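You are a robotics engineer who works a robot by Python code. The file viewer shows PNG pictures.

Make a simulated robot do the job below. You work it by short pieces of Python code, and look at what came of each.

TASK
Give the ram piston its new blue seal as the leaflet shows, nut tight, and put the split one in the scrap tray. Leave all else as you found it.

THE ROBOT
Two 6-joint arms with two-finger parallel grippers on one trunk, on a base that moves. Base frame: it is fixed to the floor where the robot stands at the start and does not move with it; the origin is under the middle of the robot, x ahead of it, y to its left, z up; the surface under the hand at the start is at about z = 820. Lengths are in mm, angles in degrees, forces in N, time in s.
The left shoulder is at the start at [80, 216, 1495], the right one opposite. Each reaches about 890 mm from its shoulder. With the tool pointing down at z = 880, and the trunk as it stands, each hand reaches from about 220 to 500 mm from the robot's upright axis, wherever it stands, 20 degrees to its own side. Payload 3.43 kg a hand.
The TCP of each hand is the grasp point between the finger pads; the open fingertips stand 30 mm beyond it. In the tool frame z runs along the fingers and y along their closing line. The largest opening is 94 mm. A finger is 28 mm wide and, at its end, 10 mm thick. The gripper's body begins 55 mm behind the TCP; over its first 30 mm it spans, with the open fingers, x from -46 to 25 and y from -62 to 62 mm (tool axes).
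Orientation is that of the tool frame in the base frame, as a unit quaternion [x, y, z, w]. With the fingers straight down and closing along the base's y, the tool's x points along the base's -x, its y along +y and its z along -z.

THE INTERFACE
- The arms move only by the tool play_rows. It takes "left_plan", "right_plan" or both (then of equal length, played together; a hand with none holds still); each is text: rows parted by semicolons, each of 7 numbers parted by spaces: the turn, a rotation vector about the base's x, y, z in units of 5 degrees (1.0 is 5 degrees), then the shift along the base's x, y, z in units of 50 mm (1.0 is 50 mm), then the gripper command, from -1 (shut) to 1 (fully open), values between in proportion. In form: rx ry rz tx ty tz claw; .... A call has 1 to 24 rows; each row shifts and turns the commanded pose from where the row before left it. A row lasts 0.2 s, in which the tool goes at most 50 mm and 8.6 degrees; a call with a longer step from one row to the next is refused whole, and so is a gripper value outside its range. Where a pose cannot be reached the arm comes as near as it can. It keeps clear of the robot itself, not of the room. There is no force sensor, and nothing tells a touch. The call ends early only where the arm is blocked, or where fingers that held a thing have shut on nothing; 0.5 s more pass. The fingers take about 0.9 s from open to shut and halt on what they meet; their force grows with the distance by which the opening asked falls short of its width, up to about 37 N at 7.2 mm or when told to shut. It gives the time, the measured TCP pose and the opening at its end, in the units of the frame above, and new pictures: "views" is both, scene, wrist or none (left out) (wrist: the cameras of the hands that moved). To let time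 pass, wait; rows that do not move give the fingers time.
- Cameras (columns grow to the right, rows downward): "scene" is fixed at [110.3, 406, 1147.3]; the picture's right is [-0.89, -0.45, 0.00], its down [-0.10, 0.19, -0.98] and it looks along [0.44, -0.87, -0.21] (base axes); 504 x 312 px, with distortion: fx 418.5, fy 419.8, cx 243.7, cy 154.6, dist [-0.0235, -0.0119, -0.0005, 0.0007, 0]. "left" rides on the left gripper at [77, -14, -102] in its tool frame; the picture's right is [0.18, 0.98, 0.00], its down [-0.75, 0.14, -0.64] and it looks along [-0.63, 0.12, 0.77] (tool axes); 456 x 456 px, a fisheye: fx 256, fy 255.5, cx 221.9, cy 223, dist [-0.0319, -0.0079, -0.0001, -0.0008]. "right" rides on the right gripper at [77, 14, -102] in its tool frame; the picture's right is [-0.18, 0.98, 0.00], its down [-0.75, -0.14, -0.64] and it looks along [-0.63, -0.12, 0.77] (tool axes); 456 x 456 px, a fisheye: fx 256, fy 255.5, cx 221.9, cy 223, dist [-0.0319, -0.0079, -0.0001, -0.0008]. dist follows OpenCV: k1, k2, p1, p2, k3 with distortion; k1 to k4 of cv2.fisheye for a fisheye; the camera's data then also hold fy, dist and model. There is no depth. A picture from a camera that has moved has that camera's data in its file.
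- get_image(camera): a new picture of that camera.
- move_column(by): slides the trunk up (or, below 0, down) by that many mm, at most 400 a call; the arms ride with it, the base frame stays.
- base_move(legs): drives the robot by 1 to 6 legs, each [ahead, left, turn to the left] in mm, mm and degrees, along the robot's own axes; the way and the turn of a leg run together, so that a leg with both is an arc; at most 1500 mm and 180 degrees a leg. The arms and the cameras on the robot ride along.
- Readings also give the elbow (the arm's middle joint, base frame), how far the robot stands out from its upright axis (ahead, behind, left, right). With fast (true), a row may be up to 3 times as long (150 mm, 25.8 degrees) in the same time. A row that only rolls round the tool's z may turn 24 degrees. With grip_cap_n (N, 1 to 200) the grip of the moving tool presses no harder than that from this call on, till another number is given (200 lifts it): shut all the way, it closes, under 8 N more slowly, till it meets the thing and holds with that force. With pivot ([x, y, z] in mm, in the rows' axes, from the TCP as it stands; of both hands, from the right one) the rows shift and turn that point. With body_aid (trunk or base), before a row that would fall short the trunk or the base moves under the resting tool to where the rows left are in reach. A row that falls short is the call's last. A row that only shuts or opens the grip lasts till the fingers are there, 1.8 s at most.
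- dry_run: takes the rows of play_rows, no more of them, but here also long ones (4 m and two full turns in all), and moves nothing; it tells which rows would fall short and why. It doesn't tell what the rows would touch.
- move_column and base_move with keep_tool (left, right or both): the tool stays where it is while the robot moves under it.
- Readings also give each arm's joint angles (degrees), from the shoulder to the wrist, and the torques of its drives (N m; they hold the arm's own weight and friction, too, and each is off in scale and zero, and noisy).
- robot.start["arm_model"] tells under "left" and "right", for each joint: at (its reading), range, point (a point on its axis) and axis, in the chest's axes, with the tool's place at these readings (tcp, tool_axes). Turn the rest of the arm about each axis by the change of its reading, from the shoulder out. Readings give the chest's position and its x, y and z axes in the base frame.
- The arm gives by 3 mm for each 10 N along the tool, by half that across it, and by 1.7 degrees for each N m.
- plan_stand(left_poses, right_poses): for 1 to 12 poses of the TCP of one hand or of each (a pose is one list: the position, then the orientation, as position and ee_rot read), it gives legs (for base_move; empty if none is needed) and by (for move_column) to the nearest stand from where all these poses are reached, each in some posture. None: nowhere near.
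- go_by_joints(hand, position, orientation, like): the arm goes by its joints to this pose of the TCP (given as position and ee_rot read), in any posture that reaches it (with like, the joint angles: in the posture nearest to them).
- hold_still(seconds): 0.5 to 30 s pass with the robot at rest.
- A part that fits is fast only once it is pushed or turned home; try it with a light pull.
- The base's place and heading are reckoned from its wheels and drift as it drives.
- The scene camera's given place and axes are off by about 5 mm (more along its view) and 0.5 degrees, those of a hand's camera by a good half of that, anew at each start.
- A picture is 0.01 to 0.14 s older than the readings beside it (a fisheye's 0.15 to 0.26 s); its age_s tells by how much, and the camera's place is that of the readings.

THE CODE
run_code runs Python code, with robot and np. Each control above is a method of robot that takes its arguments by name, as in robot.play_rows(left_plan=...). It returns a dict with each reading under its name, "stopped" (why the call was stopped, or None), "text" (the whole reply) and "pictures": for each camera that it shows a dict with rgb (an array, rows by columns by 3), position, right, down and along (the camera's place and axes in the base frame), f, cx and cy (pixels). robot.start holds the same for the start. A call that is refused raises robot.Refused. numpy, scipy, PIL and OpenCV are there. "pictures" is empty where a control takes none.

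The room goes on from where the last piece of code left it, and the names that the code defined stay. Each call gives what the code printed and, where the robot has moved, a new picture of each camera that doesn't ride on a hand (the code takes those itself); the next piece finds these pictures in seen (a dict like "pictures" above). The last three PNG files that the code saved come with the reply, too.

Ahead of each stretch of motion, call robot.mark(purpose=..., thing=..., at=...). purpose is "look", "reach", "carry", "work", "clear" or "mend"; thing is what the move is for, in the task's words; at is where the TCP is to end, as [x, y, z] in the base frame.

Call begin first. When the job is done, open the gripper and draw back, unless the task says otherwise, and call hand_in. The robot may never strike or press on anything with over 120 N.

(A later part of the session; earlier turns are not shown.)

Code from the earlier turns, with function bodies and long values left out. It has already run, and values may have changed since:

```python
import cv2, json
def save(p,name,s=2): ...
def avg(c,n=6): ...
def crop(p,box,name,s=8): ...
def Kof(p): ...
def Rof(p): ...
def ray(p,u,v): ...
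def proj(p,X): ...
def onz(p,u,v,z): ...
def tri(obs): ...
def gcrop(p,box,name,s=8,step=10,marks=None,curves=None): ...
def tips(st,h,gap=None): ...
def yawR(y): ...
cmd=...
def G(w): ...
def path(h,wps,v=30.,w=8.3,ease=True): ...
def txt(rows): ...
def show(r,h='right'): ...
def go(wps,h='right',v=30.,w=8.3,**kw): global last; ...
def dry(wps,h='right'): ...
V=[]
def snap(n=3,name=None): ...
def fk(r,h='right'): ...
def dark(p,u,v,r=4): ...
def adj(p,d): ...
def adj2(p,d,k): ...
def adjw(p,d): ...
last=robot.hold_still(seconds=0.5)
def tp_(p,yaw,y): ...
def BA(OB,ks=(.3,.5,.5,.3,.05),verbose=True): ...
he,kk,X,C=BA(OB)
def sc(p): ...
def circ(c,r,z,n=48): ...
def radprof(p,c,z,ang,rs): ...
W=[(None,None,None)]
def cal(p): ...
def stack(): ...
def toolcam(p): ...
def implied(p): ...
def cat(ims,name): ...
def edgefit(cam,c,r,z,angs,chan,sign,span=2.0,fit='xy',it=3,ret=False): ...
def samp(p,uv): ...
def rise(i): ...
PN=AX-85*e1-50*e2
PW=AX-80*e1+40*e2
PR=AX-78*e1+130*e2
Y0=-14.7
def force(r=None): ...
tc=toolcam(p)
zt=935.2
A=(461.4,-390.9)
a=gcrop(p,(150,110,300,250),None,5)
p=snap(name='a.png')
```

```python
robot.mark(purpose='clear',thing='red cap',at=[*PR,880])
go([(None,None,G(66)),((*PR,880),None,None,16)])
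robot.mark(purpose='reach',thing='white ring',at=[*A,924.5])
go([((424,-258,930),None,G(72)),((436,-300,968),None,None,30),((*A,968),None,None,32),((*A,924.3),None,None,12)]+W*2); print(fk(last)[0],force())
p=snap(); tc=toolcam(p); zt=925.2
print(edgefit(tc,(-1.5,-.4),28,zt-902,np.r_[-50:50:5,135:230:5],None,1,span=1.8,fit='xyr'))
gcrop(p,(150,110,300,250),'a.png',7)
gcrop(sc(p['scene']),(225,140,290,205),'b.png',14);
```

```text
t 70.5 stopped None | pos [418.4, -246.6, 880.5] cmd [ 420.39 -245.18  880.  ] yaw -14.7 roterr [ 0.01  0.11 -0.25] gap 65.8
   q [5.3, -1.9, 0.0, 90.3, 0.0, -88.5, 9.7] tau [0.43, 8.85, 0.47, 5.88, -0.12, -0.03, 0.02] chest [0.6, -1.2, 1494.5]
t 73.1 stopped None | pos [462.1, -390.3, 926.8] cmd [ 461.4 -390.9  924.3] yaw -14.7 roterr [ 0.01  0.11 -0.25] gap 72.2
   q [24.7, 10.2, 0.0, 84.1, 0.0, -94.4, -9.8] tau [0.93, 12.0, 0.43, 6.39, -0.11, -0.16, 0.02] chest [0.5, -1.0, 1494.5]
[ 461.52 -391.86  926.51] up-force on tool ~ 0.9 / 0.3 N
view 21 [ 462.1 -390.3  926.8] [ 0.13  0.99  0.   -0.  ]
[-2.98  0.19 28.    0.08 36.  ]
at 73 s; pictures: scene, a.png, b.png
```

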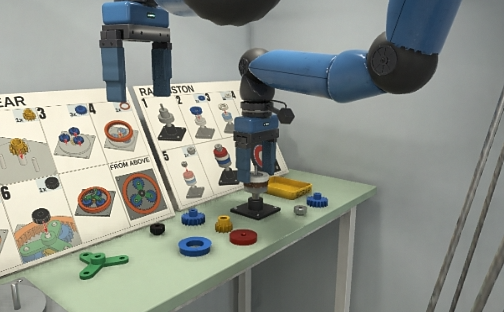

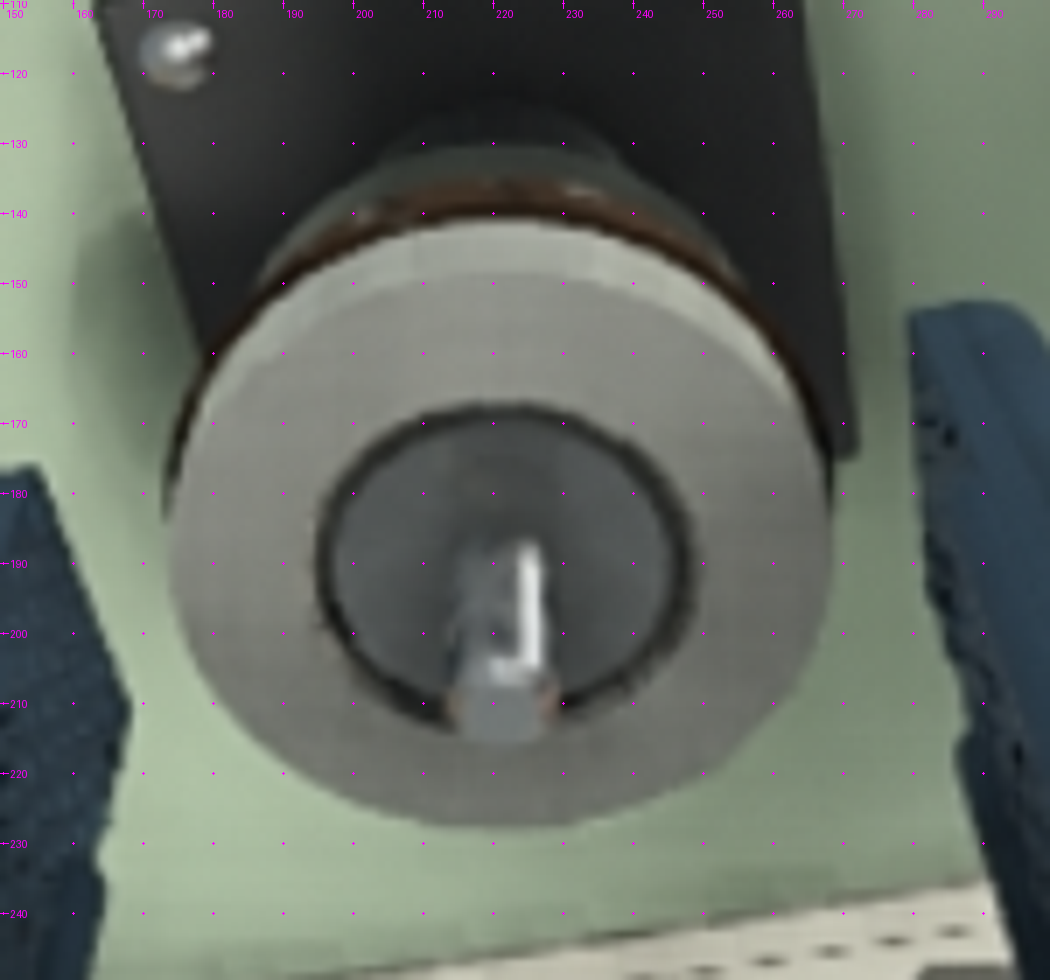

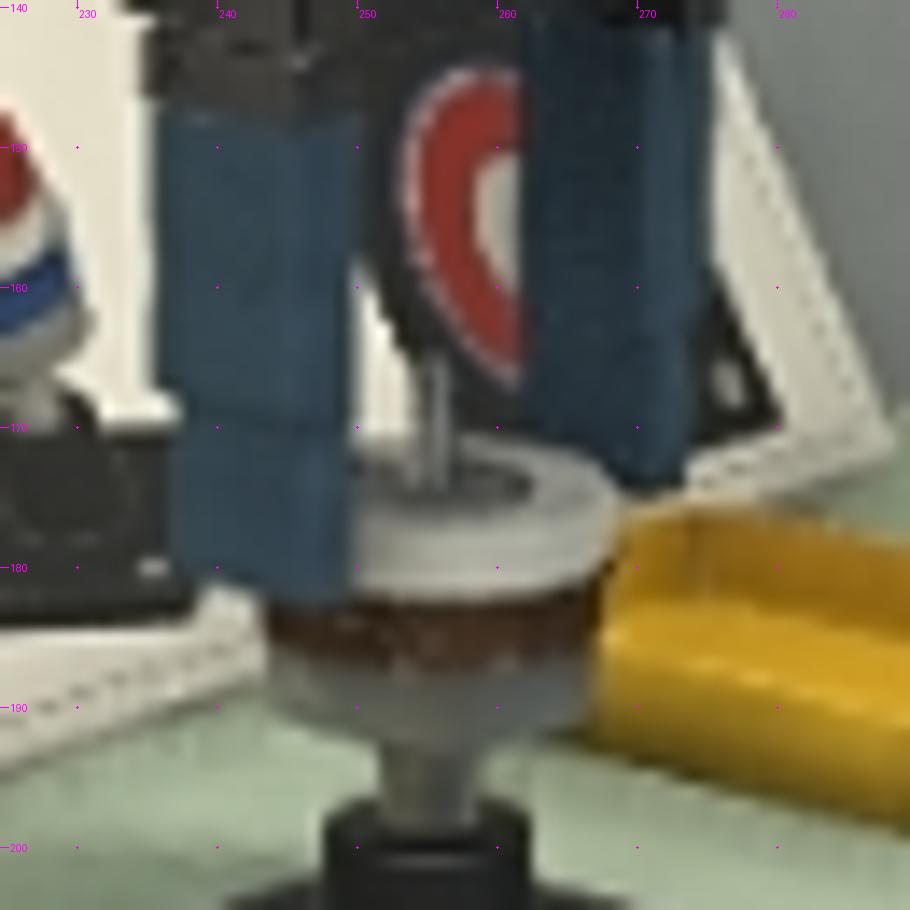

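```python
AW=(462.0,-390.7)
go([((*AW,923.7),None,-1)]+W*5); print(force())
p=snap(); WG=len(V)-1
a=gcrop(p,(150,110,300,250),None,5)
if 51<last['right_finger_gap']<56.5:
    robot.mark(purpose='carry',thing='white ring',at=[*PW,851])
    go([((*AW,936),None,None,4),((*AW,968),None,None,12)]+W); print(force())
    p=snap()
cat([a,gcrop(p,(150,110,300,250),None,5)],'a.png')
gcrop(sc(p['scene']),(225,140,290,205),'b.png',14);
```

```text
t 75.1 stopped None | pos [462.0, -390.3, 925.2] cmd [ 462.  -390.7  923.7] yaw -14.7 roterr [ 0.03  0.23 -0.25] gap 53.8
   q [24.6, 10.4, 0.0, 83.6, -0.1, -94.3, -9.6] tau [0.83, 12.49, 0.51, 6.35, -0.11, -0.1, 0.0] chest [0.6, -1.2, 1494.5]
up-force on tool ~ -0.1 / 0.5 N
view 22 [ 462.  -390.3  925.2] [ 0.13  0.99  0.   -0.  ]
t 76.9 stopped None | pos [461.0, -391.2, 968.9] cmd [ 462.  -390.7  968. ] yaw -14.7 roterr [ 0.03  0.23 -0.25] gap 53.8
   q [24.7, 10.4, 0.0, 91.5, -0.1, -102.2, -9.7] tau [0.54, 13.09, 0.48, 5.82, -0.13, -0.16, 0.03] chest [0.5, -1.1, 1494.5]
up-force on tool ~ -1.6 / 2.0 N
view 23 [ 461.  -391.2  968.9] [ 0.13  0.99  0.   -0.  ]
at 77 s; pictures: scene, a.png, b.png
```

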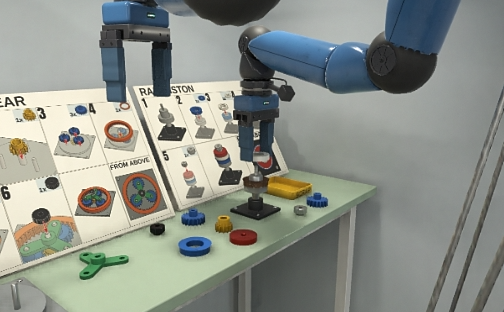

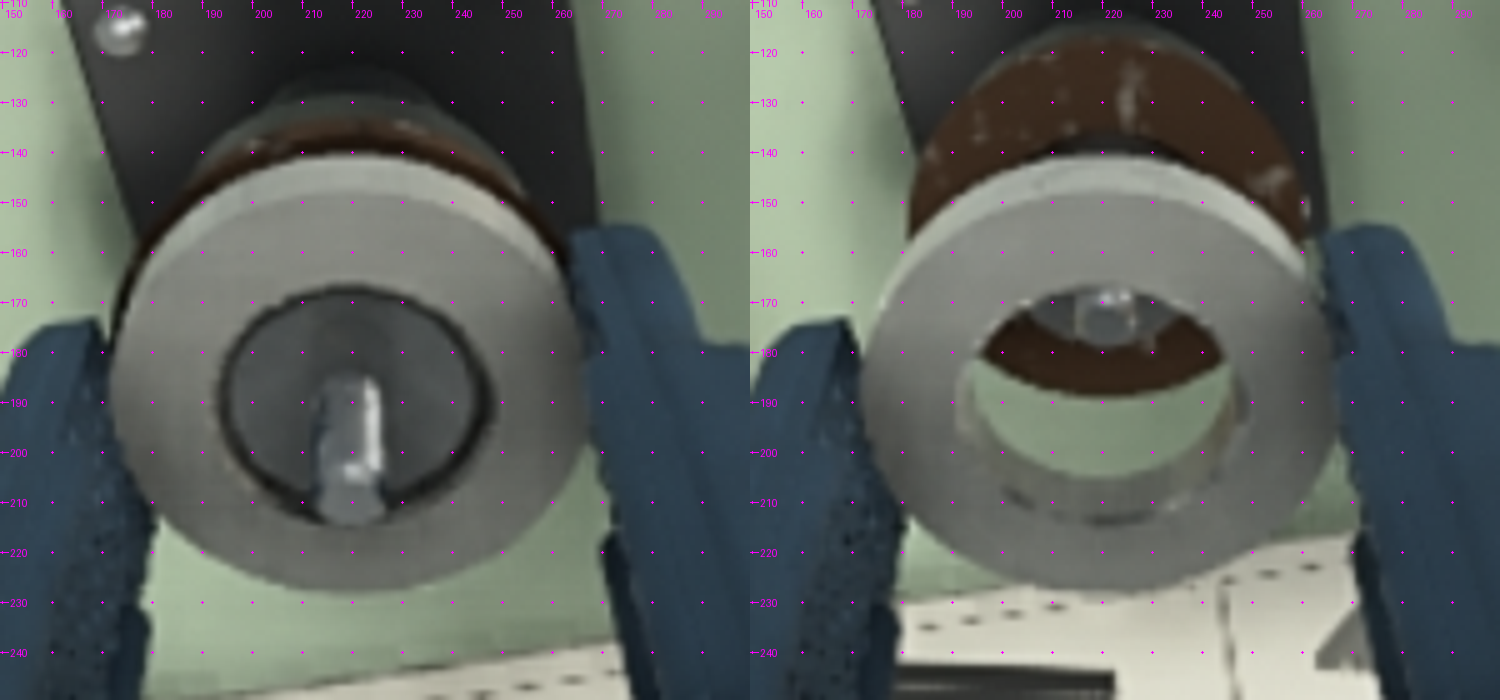

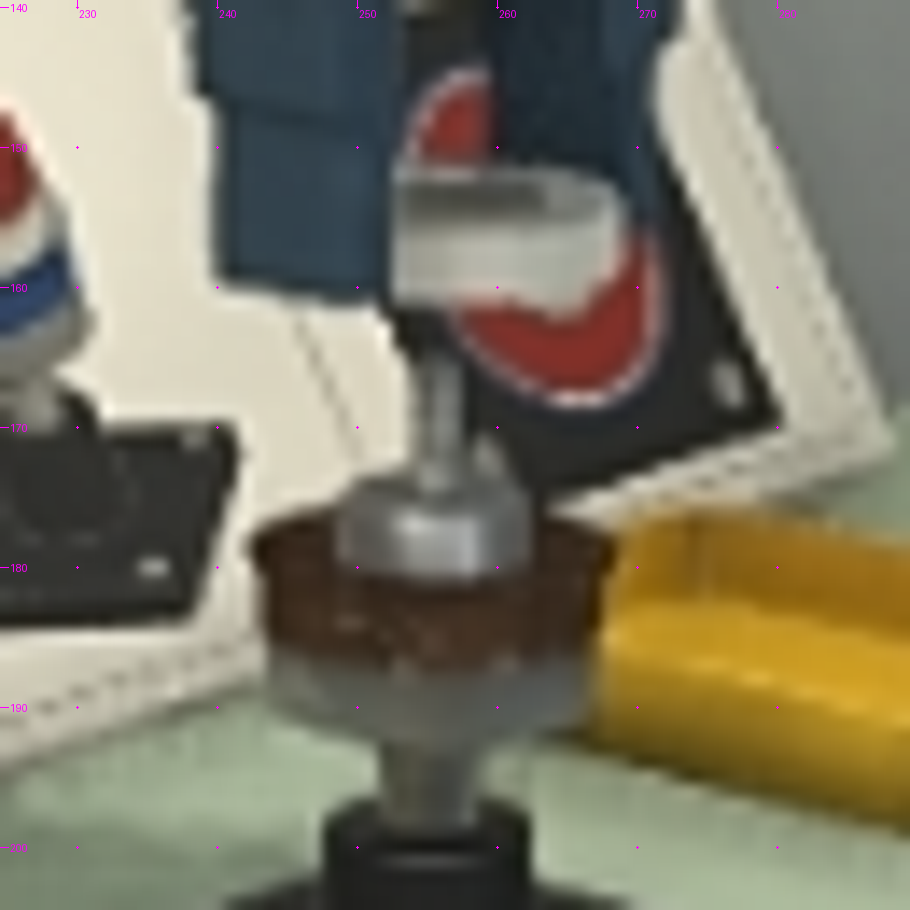

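```python
go([((420,-353,962),None,None,28),((399,-335,925),None,None,24),((*PW,885),None,None,21),((*PW,858),None,None,14),((*PW,849.3),None,None,4.5)]+W*2); print(fk(last)[0],force())
p=snap(name='a.png')
```

```text
t 79.5 stopped None | pos [396.3, -331.5, 851.5] cmd [ 395.6 -331.7  849.3] yaw -14.7 roterr [ 0.03  0.23 -0.25] gap 53.8
   q [20.1, -1.7, 0.0, 84.8, 0.0, -83.3, -5.1] tau [0.97, 7.82, 0.39, 6.23, -0.12, -0.14, -0.01] chest [0.5, -1.1, 1494.5]
[ 396.07 -332.11  851.45] up-force on tool ~ 0.3 / 0.4 N
view 24 [ 396.3 -331.5  851.5] [ 0.13  0.99  0.   -0.  ]
at 80 s; pictures: scene, a.png
```

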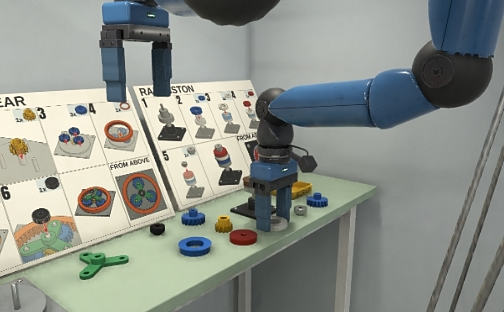

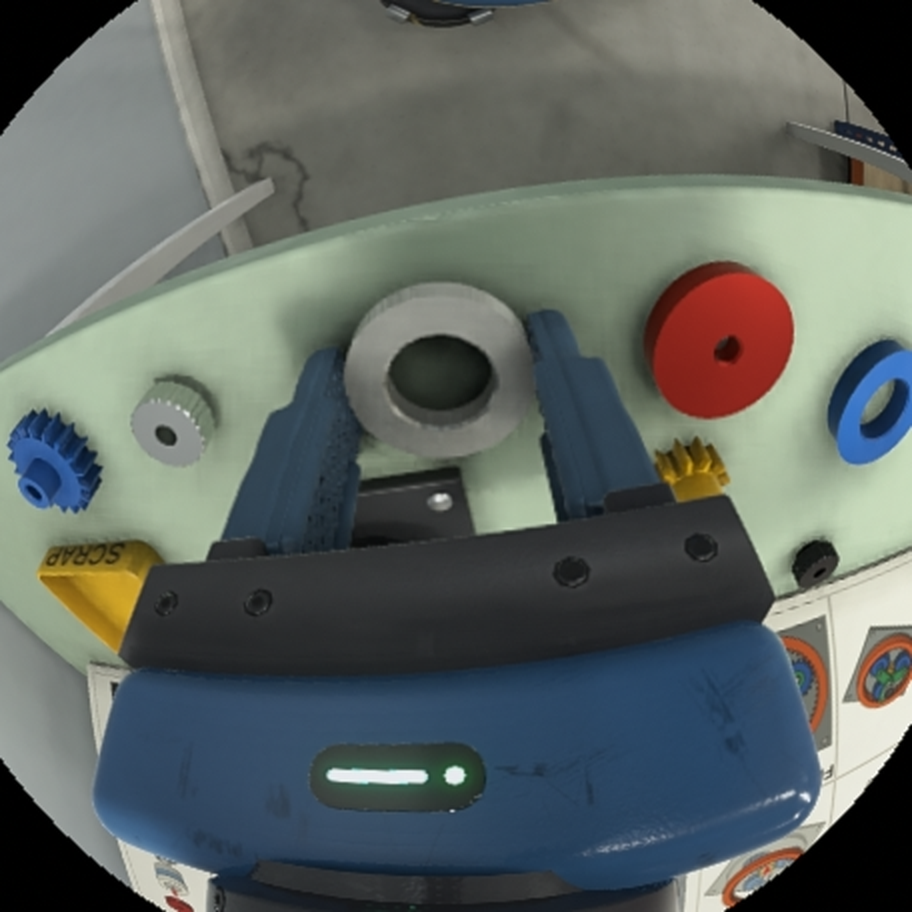

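```python
go([((*PW,848.4),None,None)]); print(force())
robot.mark(purpose='clear',thing='white ring',at=[*PW,880])
go([(None,None,G(69)),((*PW,880),None,None,16)])
robot.mark(purpose='reach',thing='split seal',at=[*AW,912])
go([((399,-335,930),None,G(76)),((420,-353,964),None,None,24),((*AW,964),None,None,28),((*AW,911.3),None,None,14)]+W*2); print(fk(last)[0],force())
p=snap(); tc=toolcam(p); zt=913
print(edgefit(tc,(-1.5,-.4),29.3,zt-891.5,np.r_[-50:50:5,135:230:5],None,1,span=1.8,fit='xyr'))
gcrop(p,(150,110,300,250),'a.png',7)
gcrop(sc(p['scene']),(225,140,290,205),'b.png',14);
for v,pts in [(2,[(334,55),(392.5,77.5),(371,157),(311,141)]),(0,[(125.5,108),(197,106),(196,191),(133,190)]),(1,[(206,168),(295,174),(281,225),(203.5,220)])]:
    q=np.array([onz(C[v],*uv,843) for uv in pts]); print(q[:,:2].round().tolist(),q.mean(0))
```

```text
t 80.1 stopped None | pos [395.7, -332.1, 850.3] cmd [ 395.6 -331.7  848.4] yaw -14.7 roterr [ 0.04  0.34 -0.36] gap 53.8
   q [20.2, -1.7, 0.0, 84.7, 0.0, -83.2, -5.2] tau [0.51, 8.84, 0.6, 5.89, -0.16, -0.06, 0.05] chest [0.5, -1.2, 1494.5]
up-force on tool ~ -2.8 / 1.5 N
t 81.6 stopped None | pos [395.2, -333.1, 881.4] cmd [ 395.6 -331.7  880. ] yaw -14.7 roterr [ 0.03  0.23 -0.36] gap 68.6
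   q [20.3, -2.6, 0.0, 91.3, 0.0, -88.9, -5.3] tau [0.93, 8.14, 0.42, 6.15, -0.13, -0.16, -0.01] chest [0.3, -1.1, 1494.5]
t 84.6 stopped None | pos [462.4, -390.4, 912.9] cmd [ 462.  -390.7  911.3] yaw -14.7 roterr [ 0.01  0.11 -0.25] gap 75.9
   q [24.6, 10.4, 0.0, 81.5, 0.0, -91.9, -9.7] tau [1.04, 12.21, 0.28, 6.36, -0.11, -0.18, 0.0] chest [0.5, -1.1, 1494.5]
[ 462.51 -391.55  913.45] up-force on tool ~ 0.5 / 0.4 N
view 25 [ 462.4 -390.4  912.9] [ 0.13  0.99  0.   -0.  ]
[-2.98 -0.29 30.22  0.3  36.  ]
[[526.0, -524.0], [504.0, -606.0], [394.0, -579.0], [422.0, -492.0]] [ 461.44 -550.35  843.  ]
[[388.0, -576.0], [409.0, -492.0], [524.0, -521.0], [502.0, -608.0]] [ 455.93 -549.01  843.  ]
[[413.0, -493.0], [525.0, -520.0], [503.0, -604.0], [392.0, -575.0]] [ 458.28 -547.9   843.  ]
at 85 s; pictures: scene, a.png, b.png
```

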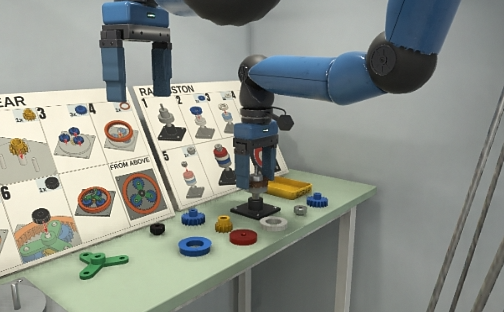

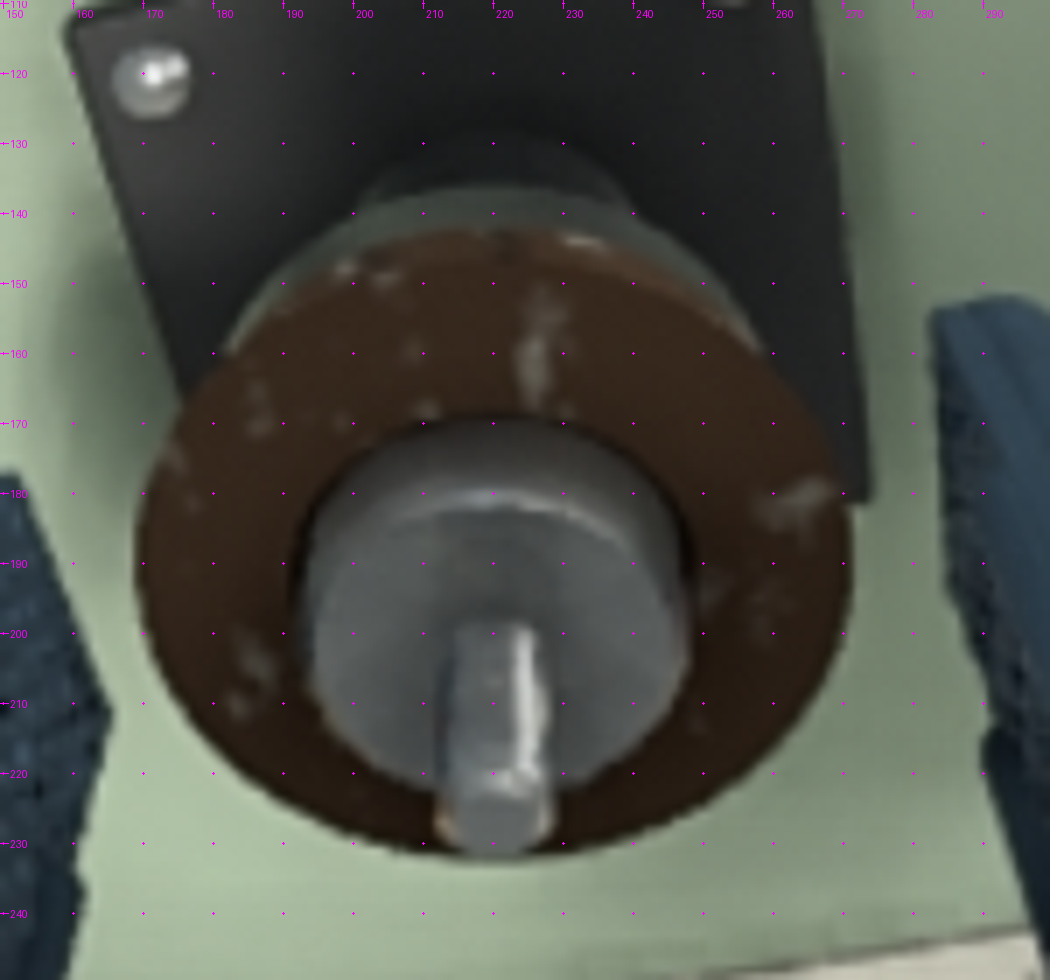

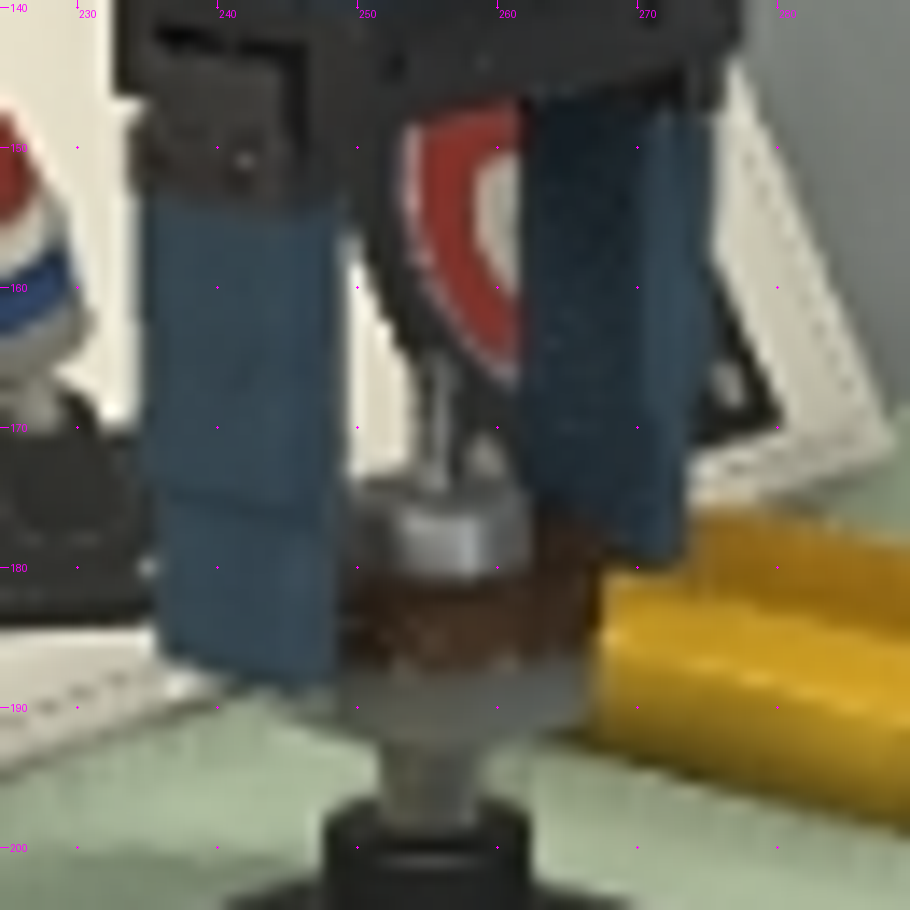

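```python
BO=len(V)-1
go([(None,None,-1)]+W); print(force())
p=snap(); BG=len(V)-1
a=gcrop(p,(150,110,300,250),None,5)
if 52<last['right_finger_gap']<60:
    robot.mark(purpose='carry',thing='split seal',at=[458,-548,853])
    go([((*AW,919),None,None,3)]); print(force())
    if last['right_joint torques'][1]<16:
        go([((*AW,937),None,None,6),((*AW,968),None,None,16)]+W); print(force())
    p=snap()
cat([a,gcrop(p,(150,110,300,250),None,5)],'a.png')
gcrop(sc(p['scene']),(225,140,290,205),'b.png',14)
cat([gcrop(V[1],(320,115,410,215),None,7,0).rotate(90,expand=True),gcrop(V[0],(180,200,265,280),None,8,0).rotate(180)],'c.png')
```

```text
t 85.9 stopped None | pos [462.1, -390.6, 913.1] cmd [ 462.  -390.7  911.3] yaw -14.7 roterr [ 0.01  0.11 -0.25] gap 56.9
   q [24.7, 10.4, 0.0, 81.5, 0.0, -92.0, -9.8] tau [0.92, 11.42, 0.53, 5.84, -0.22, -0.27, 0.0] chest [0.6, -1.1, 1494.5]
up-force on tool ~ 2.4 / 2.0 N
view 26 [ 462.1 -390.6  913.1] [ 0.13  0.99  0.   -0.  ]
t 86.9 stopped None | pos [461.9, -391.0, 919.3] cmd [ 462.  -390.7  919. ] yaw -14.7 roterr [ 0.03  0.23 -0.25] gap 56.9
   q [24.6, 10.4, 0.0, 82.8, 0.0, -93.3, -9.7] tau [0.91, 13.04, 0.4, 6.37, -0.14, -0.18, 0.01] chest [0.6, -1.2, 1494.5]
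up-force on tool ~ -1.4 / 0.4 N
t 88.2 stopped None | pos [463.0, -389.5, 969.5] cmd [ 462.  -390.7  968. ] yaw -14.7 roterr [ 0.01  0.11 -0.25] gap 56.9
   q [24.6, 10.5, 0.0, 91.5, 0.0, -102.1, -9.7] tau [0.61, 13.01, 0.57, 6.08, -0.18, -0.13, 0.03] chest [0.6, -1.0, 1494.5]
up-force on tool ~ -1.4 / 1.2 N
view 27 [ 463.  -389.5  969.5] [ 0.13  0.99  0.   -0.  ]
at 88 s; pictures: scene, a.png, b.png, c.png
```

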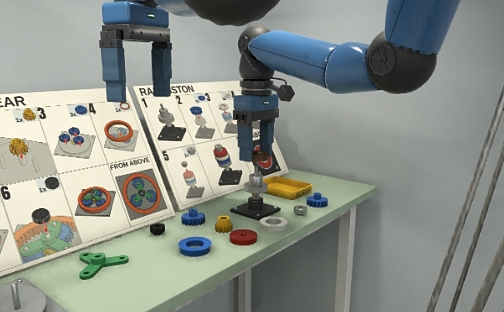

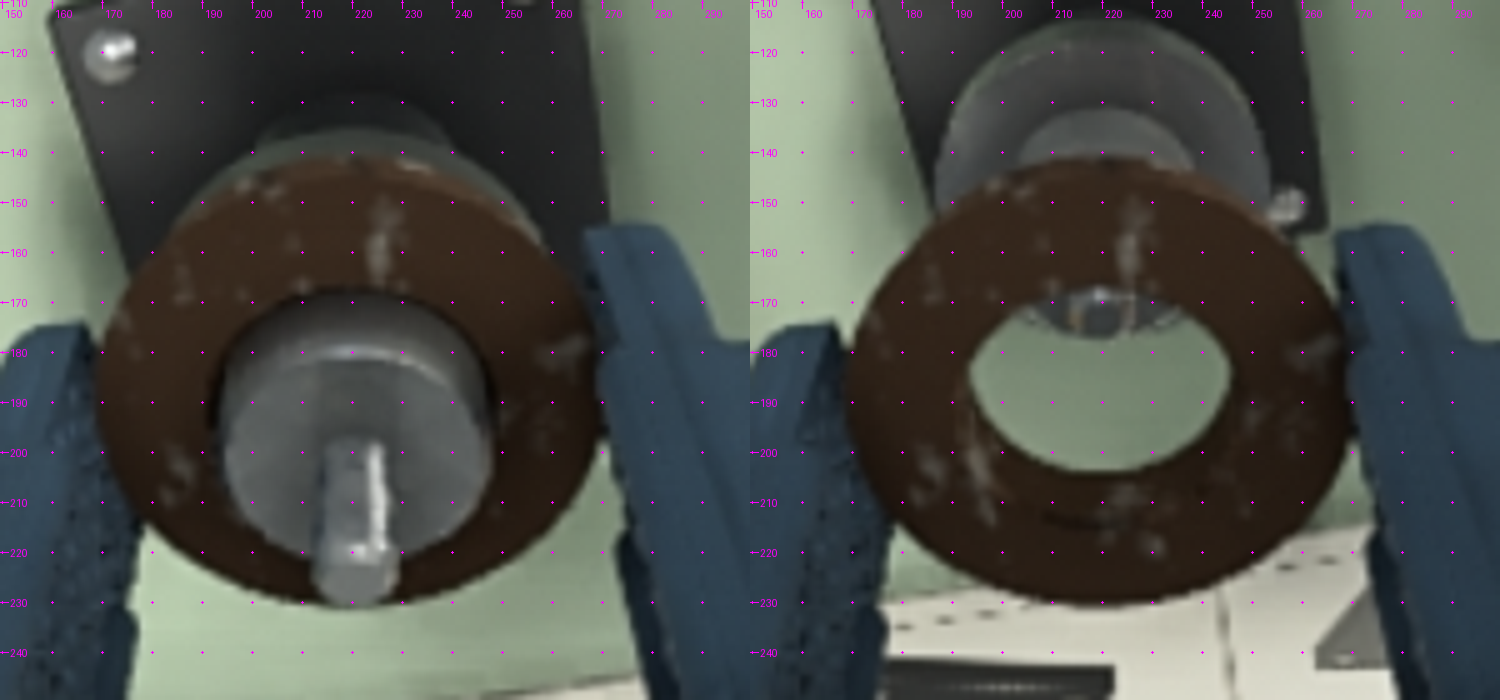

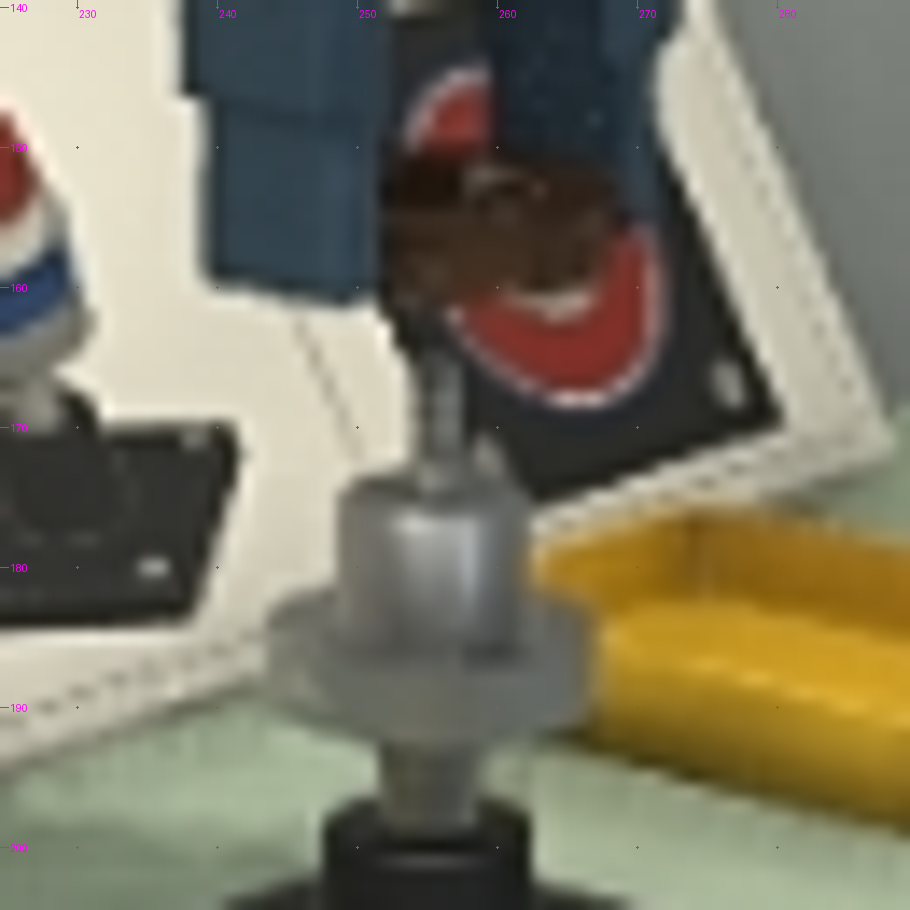

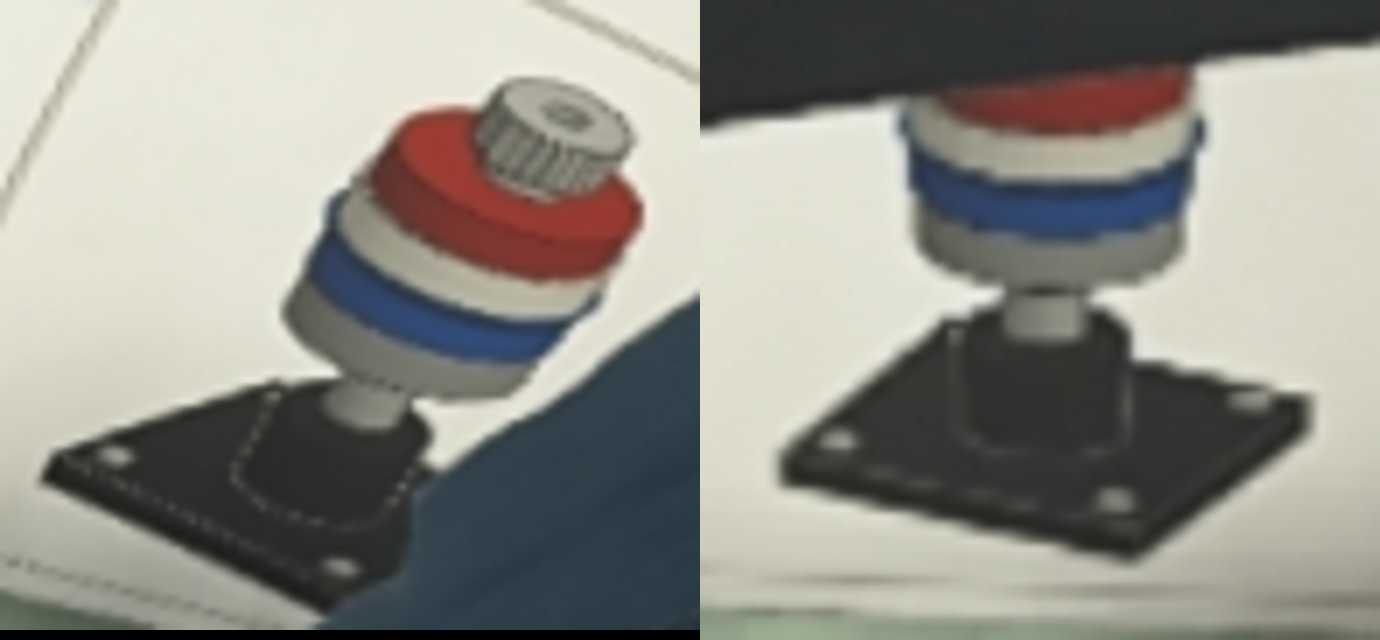

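```python
PT=(458,-548)
dry([((*PT,900),Y0-90,None),((*PT,850),None,None)])
go([((460.5,-455,964),Y0-34,None),((458.5,-530,930),Y0-74,None),((*PT,885),Y0-90,None,20)]+W*2,w=8.5); print(force())
p=snap(name='a.png')
```

```text
every row is in reach
t 91.1 stopped None | pos [457.3, -550.0, 886.2] cmd [ 458. -548.  885.] yaw -104.7 roterr [-0.05  0.25 -0.09] gap 56.9
   q [41.5, 27.3, 0.0, 51.6, -0.1, -79.0, 63.5] tau [0.82, 17.11, 0.42, 6.21, -0.12, -0.16, 0.01] chest [0.7, -1.5, 1494.5]
up-force on tool ~ 1.5 / 0.1 N
view 28 [ 457.3 -550.   886.2] [ 0.79  0.61 -0.   -0.  ]
at 91 s; pictures: scene, a.png
```

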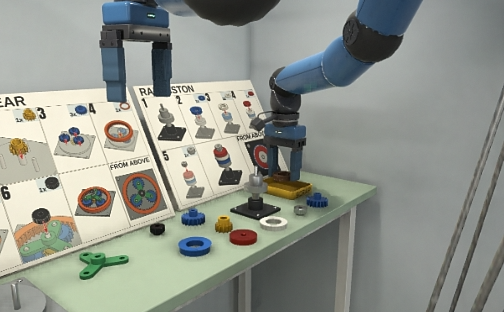

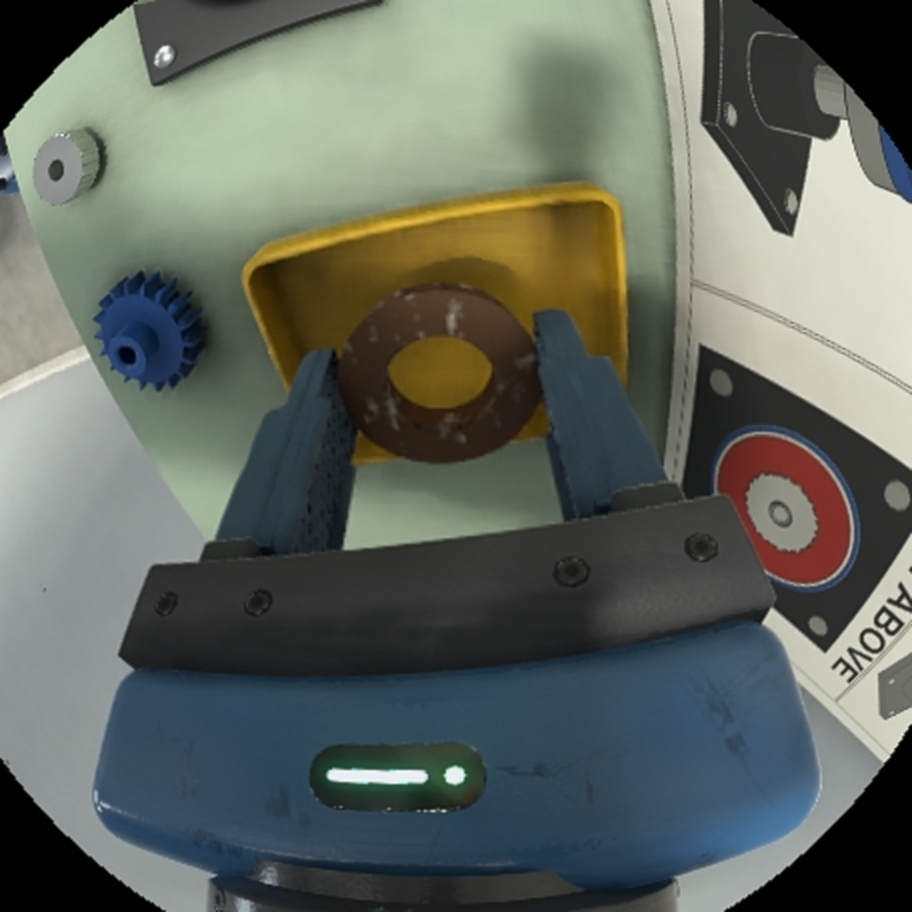

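```python
tc=toolcam(p)
for uv in [(123,135),(308,98),(215,107),(220,227),(313,165),(140,190)]: print(onz(tc,*uv,886.2-843))
go([((*PT,860),None,None,13),((*PT,851.5),None,None,4.5)]+W*2); print(force())
p=snap(name='a.png')
# where the left hand can wait, and the way to the new seal
PS=X['seal'][:2]
rl,_=path('left',[((505,40,1116),0,None)],500,60); print(robot.dry_run(left_plan=txt(rl))['text'])
rr,_=path('right',[((*PT,975),None,None),((*PS,975),Y0,None),((*PS,849),None,None)],500,100)
rl,_=path('left',[((515,10,1115.7),0,None)]+W*(len(rr)-1),500,60)
print(robot.dry_run(left_plan=txt(rl),right_plan=txt(rr))['text'])
```

```text
[ 39.63 -53.63  43.2 ]
[41.03 60.48 43.2 ]
[42.8   5.71 43.2 ]
[-46.38  -8.92  43.2 ]
[-5.2 61.9 43.2]
[ -2.21 -56.97  43.2 ]
t 92.5 stopped None | pos [458.0, -548.8, 856.3] cmd [ 458.  -548.   851.5] yaw -104.7 roterr [-0.25 -0.05 -0.09] gap 56.9
   q [41.4, 30.8, 0.0, 39.5, -0.1, -70.2, 63.4] tau [0.51, 15.16, 0.39, 4.09, 0.09, 0.13, 0.01] chest [-0.8, 0.8, 1494.2]
up-force on tool ~ 6.8 / 6.3 N
view 29 [ 458.  -548.8  856.3] [ 0.79  0.61 -0.    0.  ]
left hand would fall short: row 1 (row 1: joint 5 at its end (1 is at the shoulder); short by 135.0 mm and 0.0 degrees; no clear posture reaches the last pose from here; it does with the base -71.0 mm ahead and 71.0 to the left; it does with the tool turned by [0.0, -15.0, 0.0] degrees about the base axes; with body_aid the robot looks for a place from which the rows are in reach)
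left hand would fall short: row 1, 2, 3 (row 1: joint 5 at its end (1 is at the shoulder); short by 104.0 mm and 0.0 degrees; no clear posture reaches the last pose from here; it does with the base -71.0 mm ahead and 71.0 to the left; it does with the tool turned by [0.0, -15.0, 0.0] degrees about the base axes; with body_aid the robot looks for a place from which the rows are in reach)
at 93 s; pictures: scene, a.png
```

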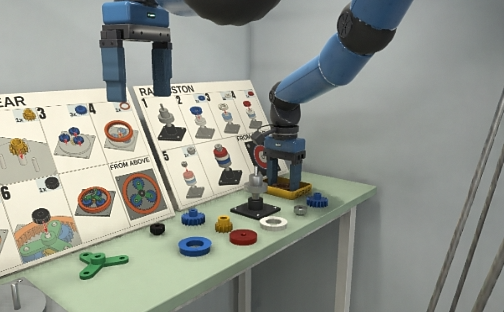

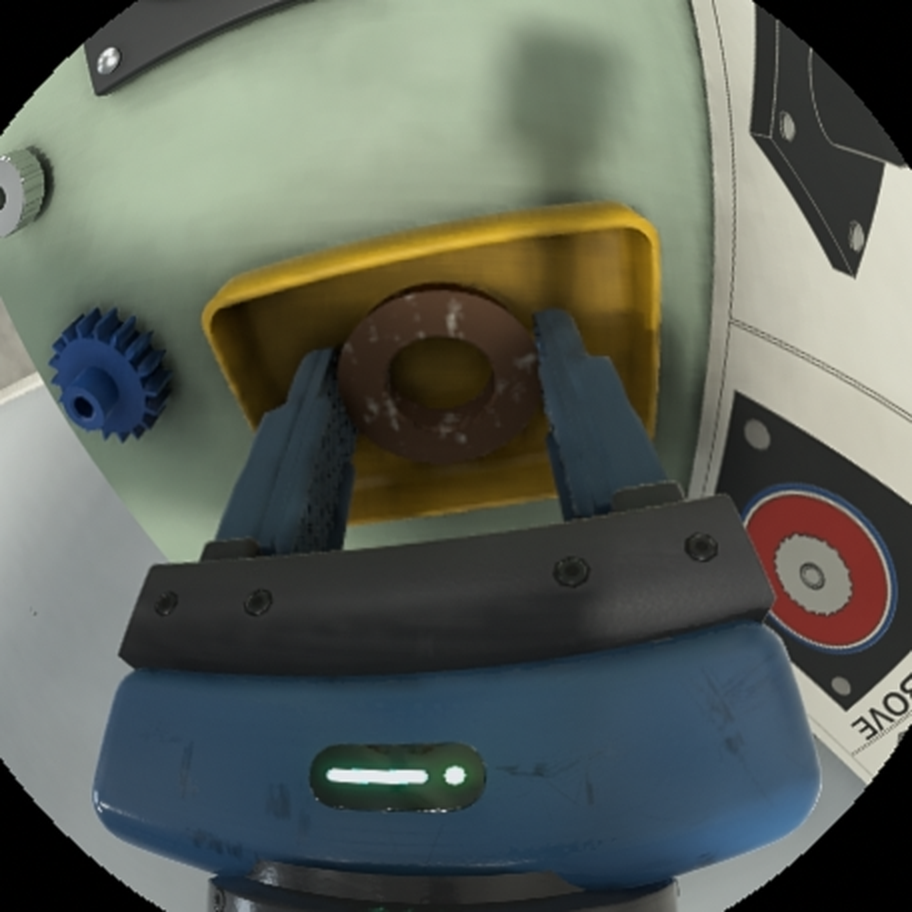

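```python
wr=[((*PT,930),None,G(76),40),((459,-515,972),Y0-74,None,40),((464,-400,978),Y0-45,None,40),((474,-240,960),Y0-12,None,40),((*PS,905),Y0,None,32),((*PS,880),None,None,14)]+W*2
rr,cr=path('right',wr,w=8.5)
rl,cl=path('left',[((594,-2,1108),0,None,20)]); rl+= [[0,0,0,0,0,0,1]]*(len(rr)-len(rl))
print(len(rr))
print(robot.dry_run(left_plan=txt(rl),right_plan=txt(rr))['text'])
```

```text
20
every row is in reach
at 93 s; pictures: scene
```

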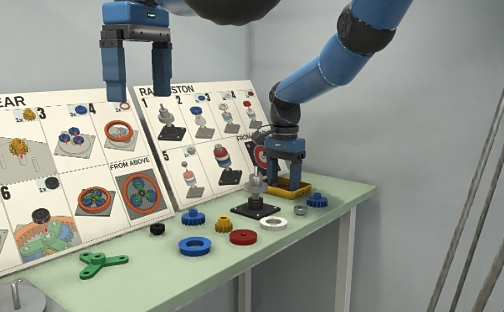

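```python
robot.mark(purpose='clear',thing='split seal',at=[*PT,885])
go([((*PT,854),None,None),(None,None,G(68)),((*PT,885),None,None,16)])
robot.mark(purpose='reach',thing='new blue seal',at=[*PS,850])
rr,cr=path('right',wr,w=8.5)
rl,cl=path('left',[((594,-2,1108),0,None,20)]); rl+= [[0,0,0,0,0,0,1]]*(len(rr)-len(rl))
last=robot.play_rows(left_plan=txt(rl),right_plan=txt(rr)); cmd['right']=cr; cmd['left']=cl; show(last); show(last,'left'); print(fk(last)[0])
p=snap(name='a.png'); tc=toolcam(p); zt=881.5
print(edgefit(tc,(0,0),29.3,zt-829.8,np.r_[-50:50:5,135:230:5],None,1,span=2.5,fit='xyr'))
print(edgefit(tc,(0,0),16.3,zt-829.8,np.r_[0:360:10],None,1,span=2.5,fit='xyr'))
```

```text
t 94.1 stopped None | pos [459.0, -550.1, 886.5] cmd [ 458. -548.  885.] yaw -104.7 roterr [-0.16  0.02 -0.09] gap 67.9
   q [41.5, 27.3, 0.0, 51.5, -0.1, -78.7, 63.4] tau [0.72, 17.95, 0.46, 5.62, -0.12, -0.06, 0.0] chest [1.0, 0.4, 1494.5]
t 98.2 stopped None | pos [478.2, -169.2, 882.0] cmd [ 478.27 -169.53  880.  ] yaw -14.7 roterr [ 0.11 -0.01 -0.12] gap 75.7
   q [-6.7, 7.6, 0.0, 79.5, 0.0, -87.2, 21.4] tau [0.86, 11.03, 0.42, 6.24, -0.09, -0.15, 0.02] chest [0.9, 0.8, 1494.5]
t 98.2 stopped None | pos [592.4, -1.6, 1109.1] cmd [ 594.   -2. 1108.] yaw 0 roterr [-0.11  0.    0.11] gap 93.9
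   q [-23.0, 37.1, 0.0, 75.2, 0.0, -112.2, 23.0] tau [0.26, 17.56, 0.82, 5.37, -0.1, 0.18, 0.08] chest [0.9, 0.8, 1494.5]
[ 477.39 -168.05  882.3 ]
view 30 [ 478.2 -169.2  882. ] [0.13 0.99 0.   0.  ]
[ 0.02  1.83 28.82  1.08 35.  ]
[-2.09 -2.3  16.64  0.61 27.  ]
at 99 s; pictures: scene, a.png
```

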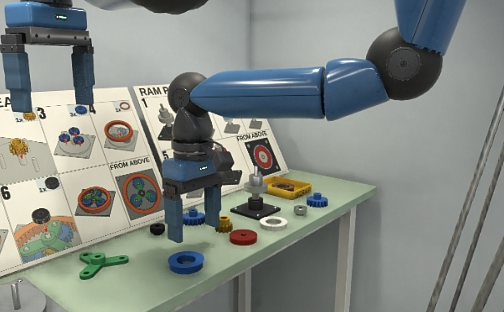

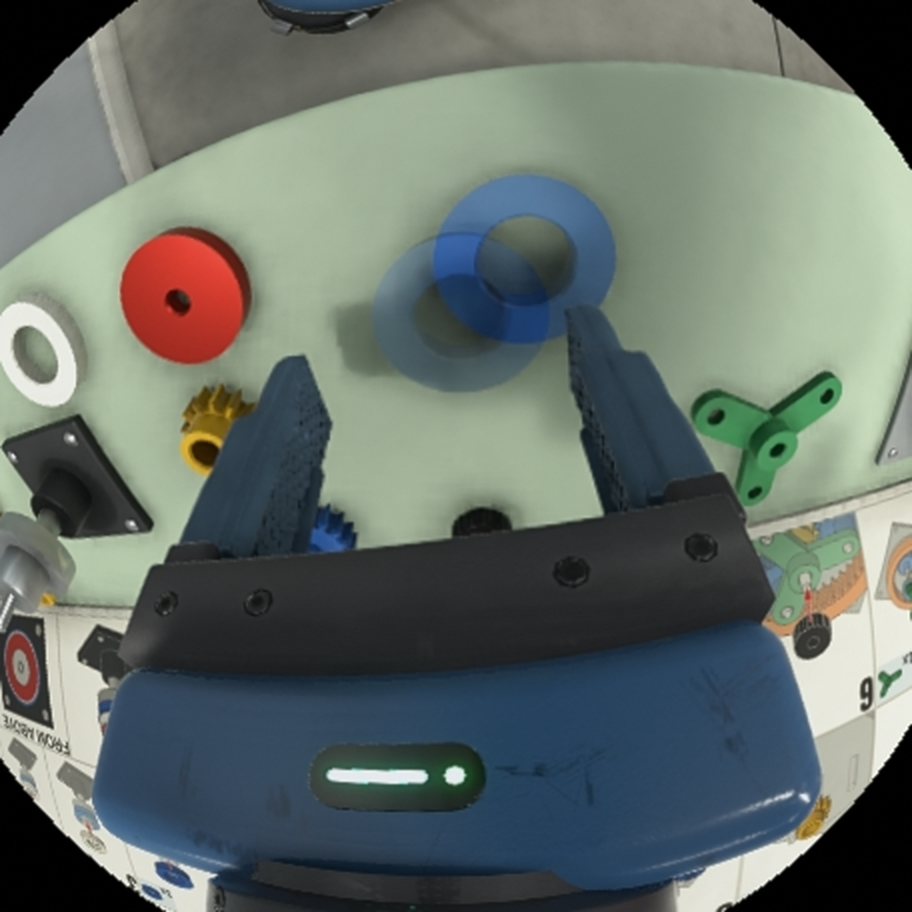

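```python
last=robot.hold_still(seconds=0.5); show(last)
p=snap(name='a.png'); tc=toolcam(p)
def bluec(p,box=(150,40,380,260)):
    im=p['rgb'].astype(int); m=(im[...,2]>im[...,0]+60)&(im[...,2]>130); mm=np.zeros_like(m); mm[box[1]:box[3],box[0]:box[2]]=1; m&=mm
    n,lab,st_,ce=cv2.connectedComponentsWithStats(m.astype(np.uint8)); i=1+np.argmax(st_[1:,4]); return ce[i]
c0=onz(tc,*bluec(p),zt-829.8)[:2]; print(c0)
fo=edgefit(tc,c0,29.3,zt-829.8,np.r_[0:360:6],None,1,span=2.5,fit='xyr'); print(fo)
fi=edgefit(tc,fo[:2],16.3,zt-829.8,np.r_[0:360:10],None,1,span=1.5,fit='xyr'); print(fi)
gcrop(tc,(200,60,340,200),'b.png',7,curves=[circ(fo,fo[2],zt-829.8),circ(fi,fi[2],zt-829.8)])
save(p['scene'],'c.png',3)
```

```text
t 99.1 stopped None | pos [478.1, -169.2, 882.1] cmd [ 478.27 -169.53  880.  ] yaw -14.7 roterr [ 0.01  0.11 -0.  ] gap 75.7
   q [-6.7, 7.6, 0.0, 79.6, 0.0, -87.3, 21.4] tau [0.87, 11.57, 0.44, 5.92, -0.12, -0.08, 0.01] chest [0.9, 0.8, 1494.5]
view 31 [ 478.1 -169.2  882.1] [ 0.13  0.99  0.   -0.  ]
[44.62 61.04]
[40.79 64.39 29.56  0.07 60.  ]
[41.42 64.76 16.05  0.18 36.  ]
at 99 s; pictures: scene, a.png, b.png, c.png
```

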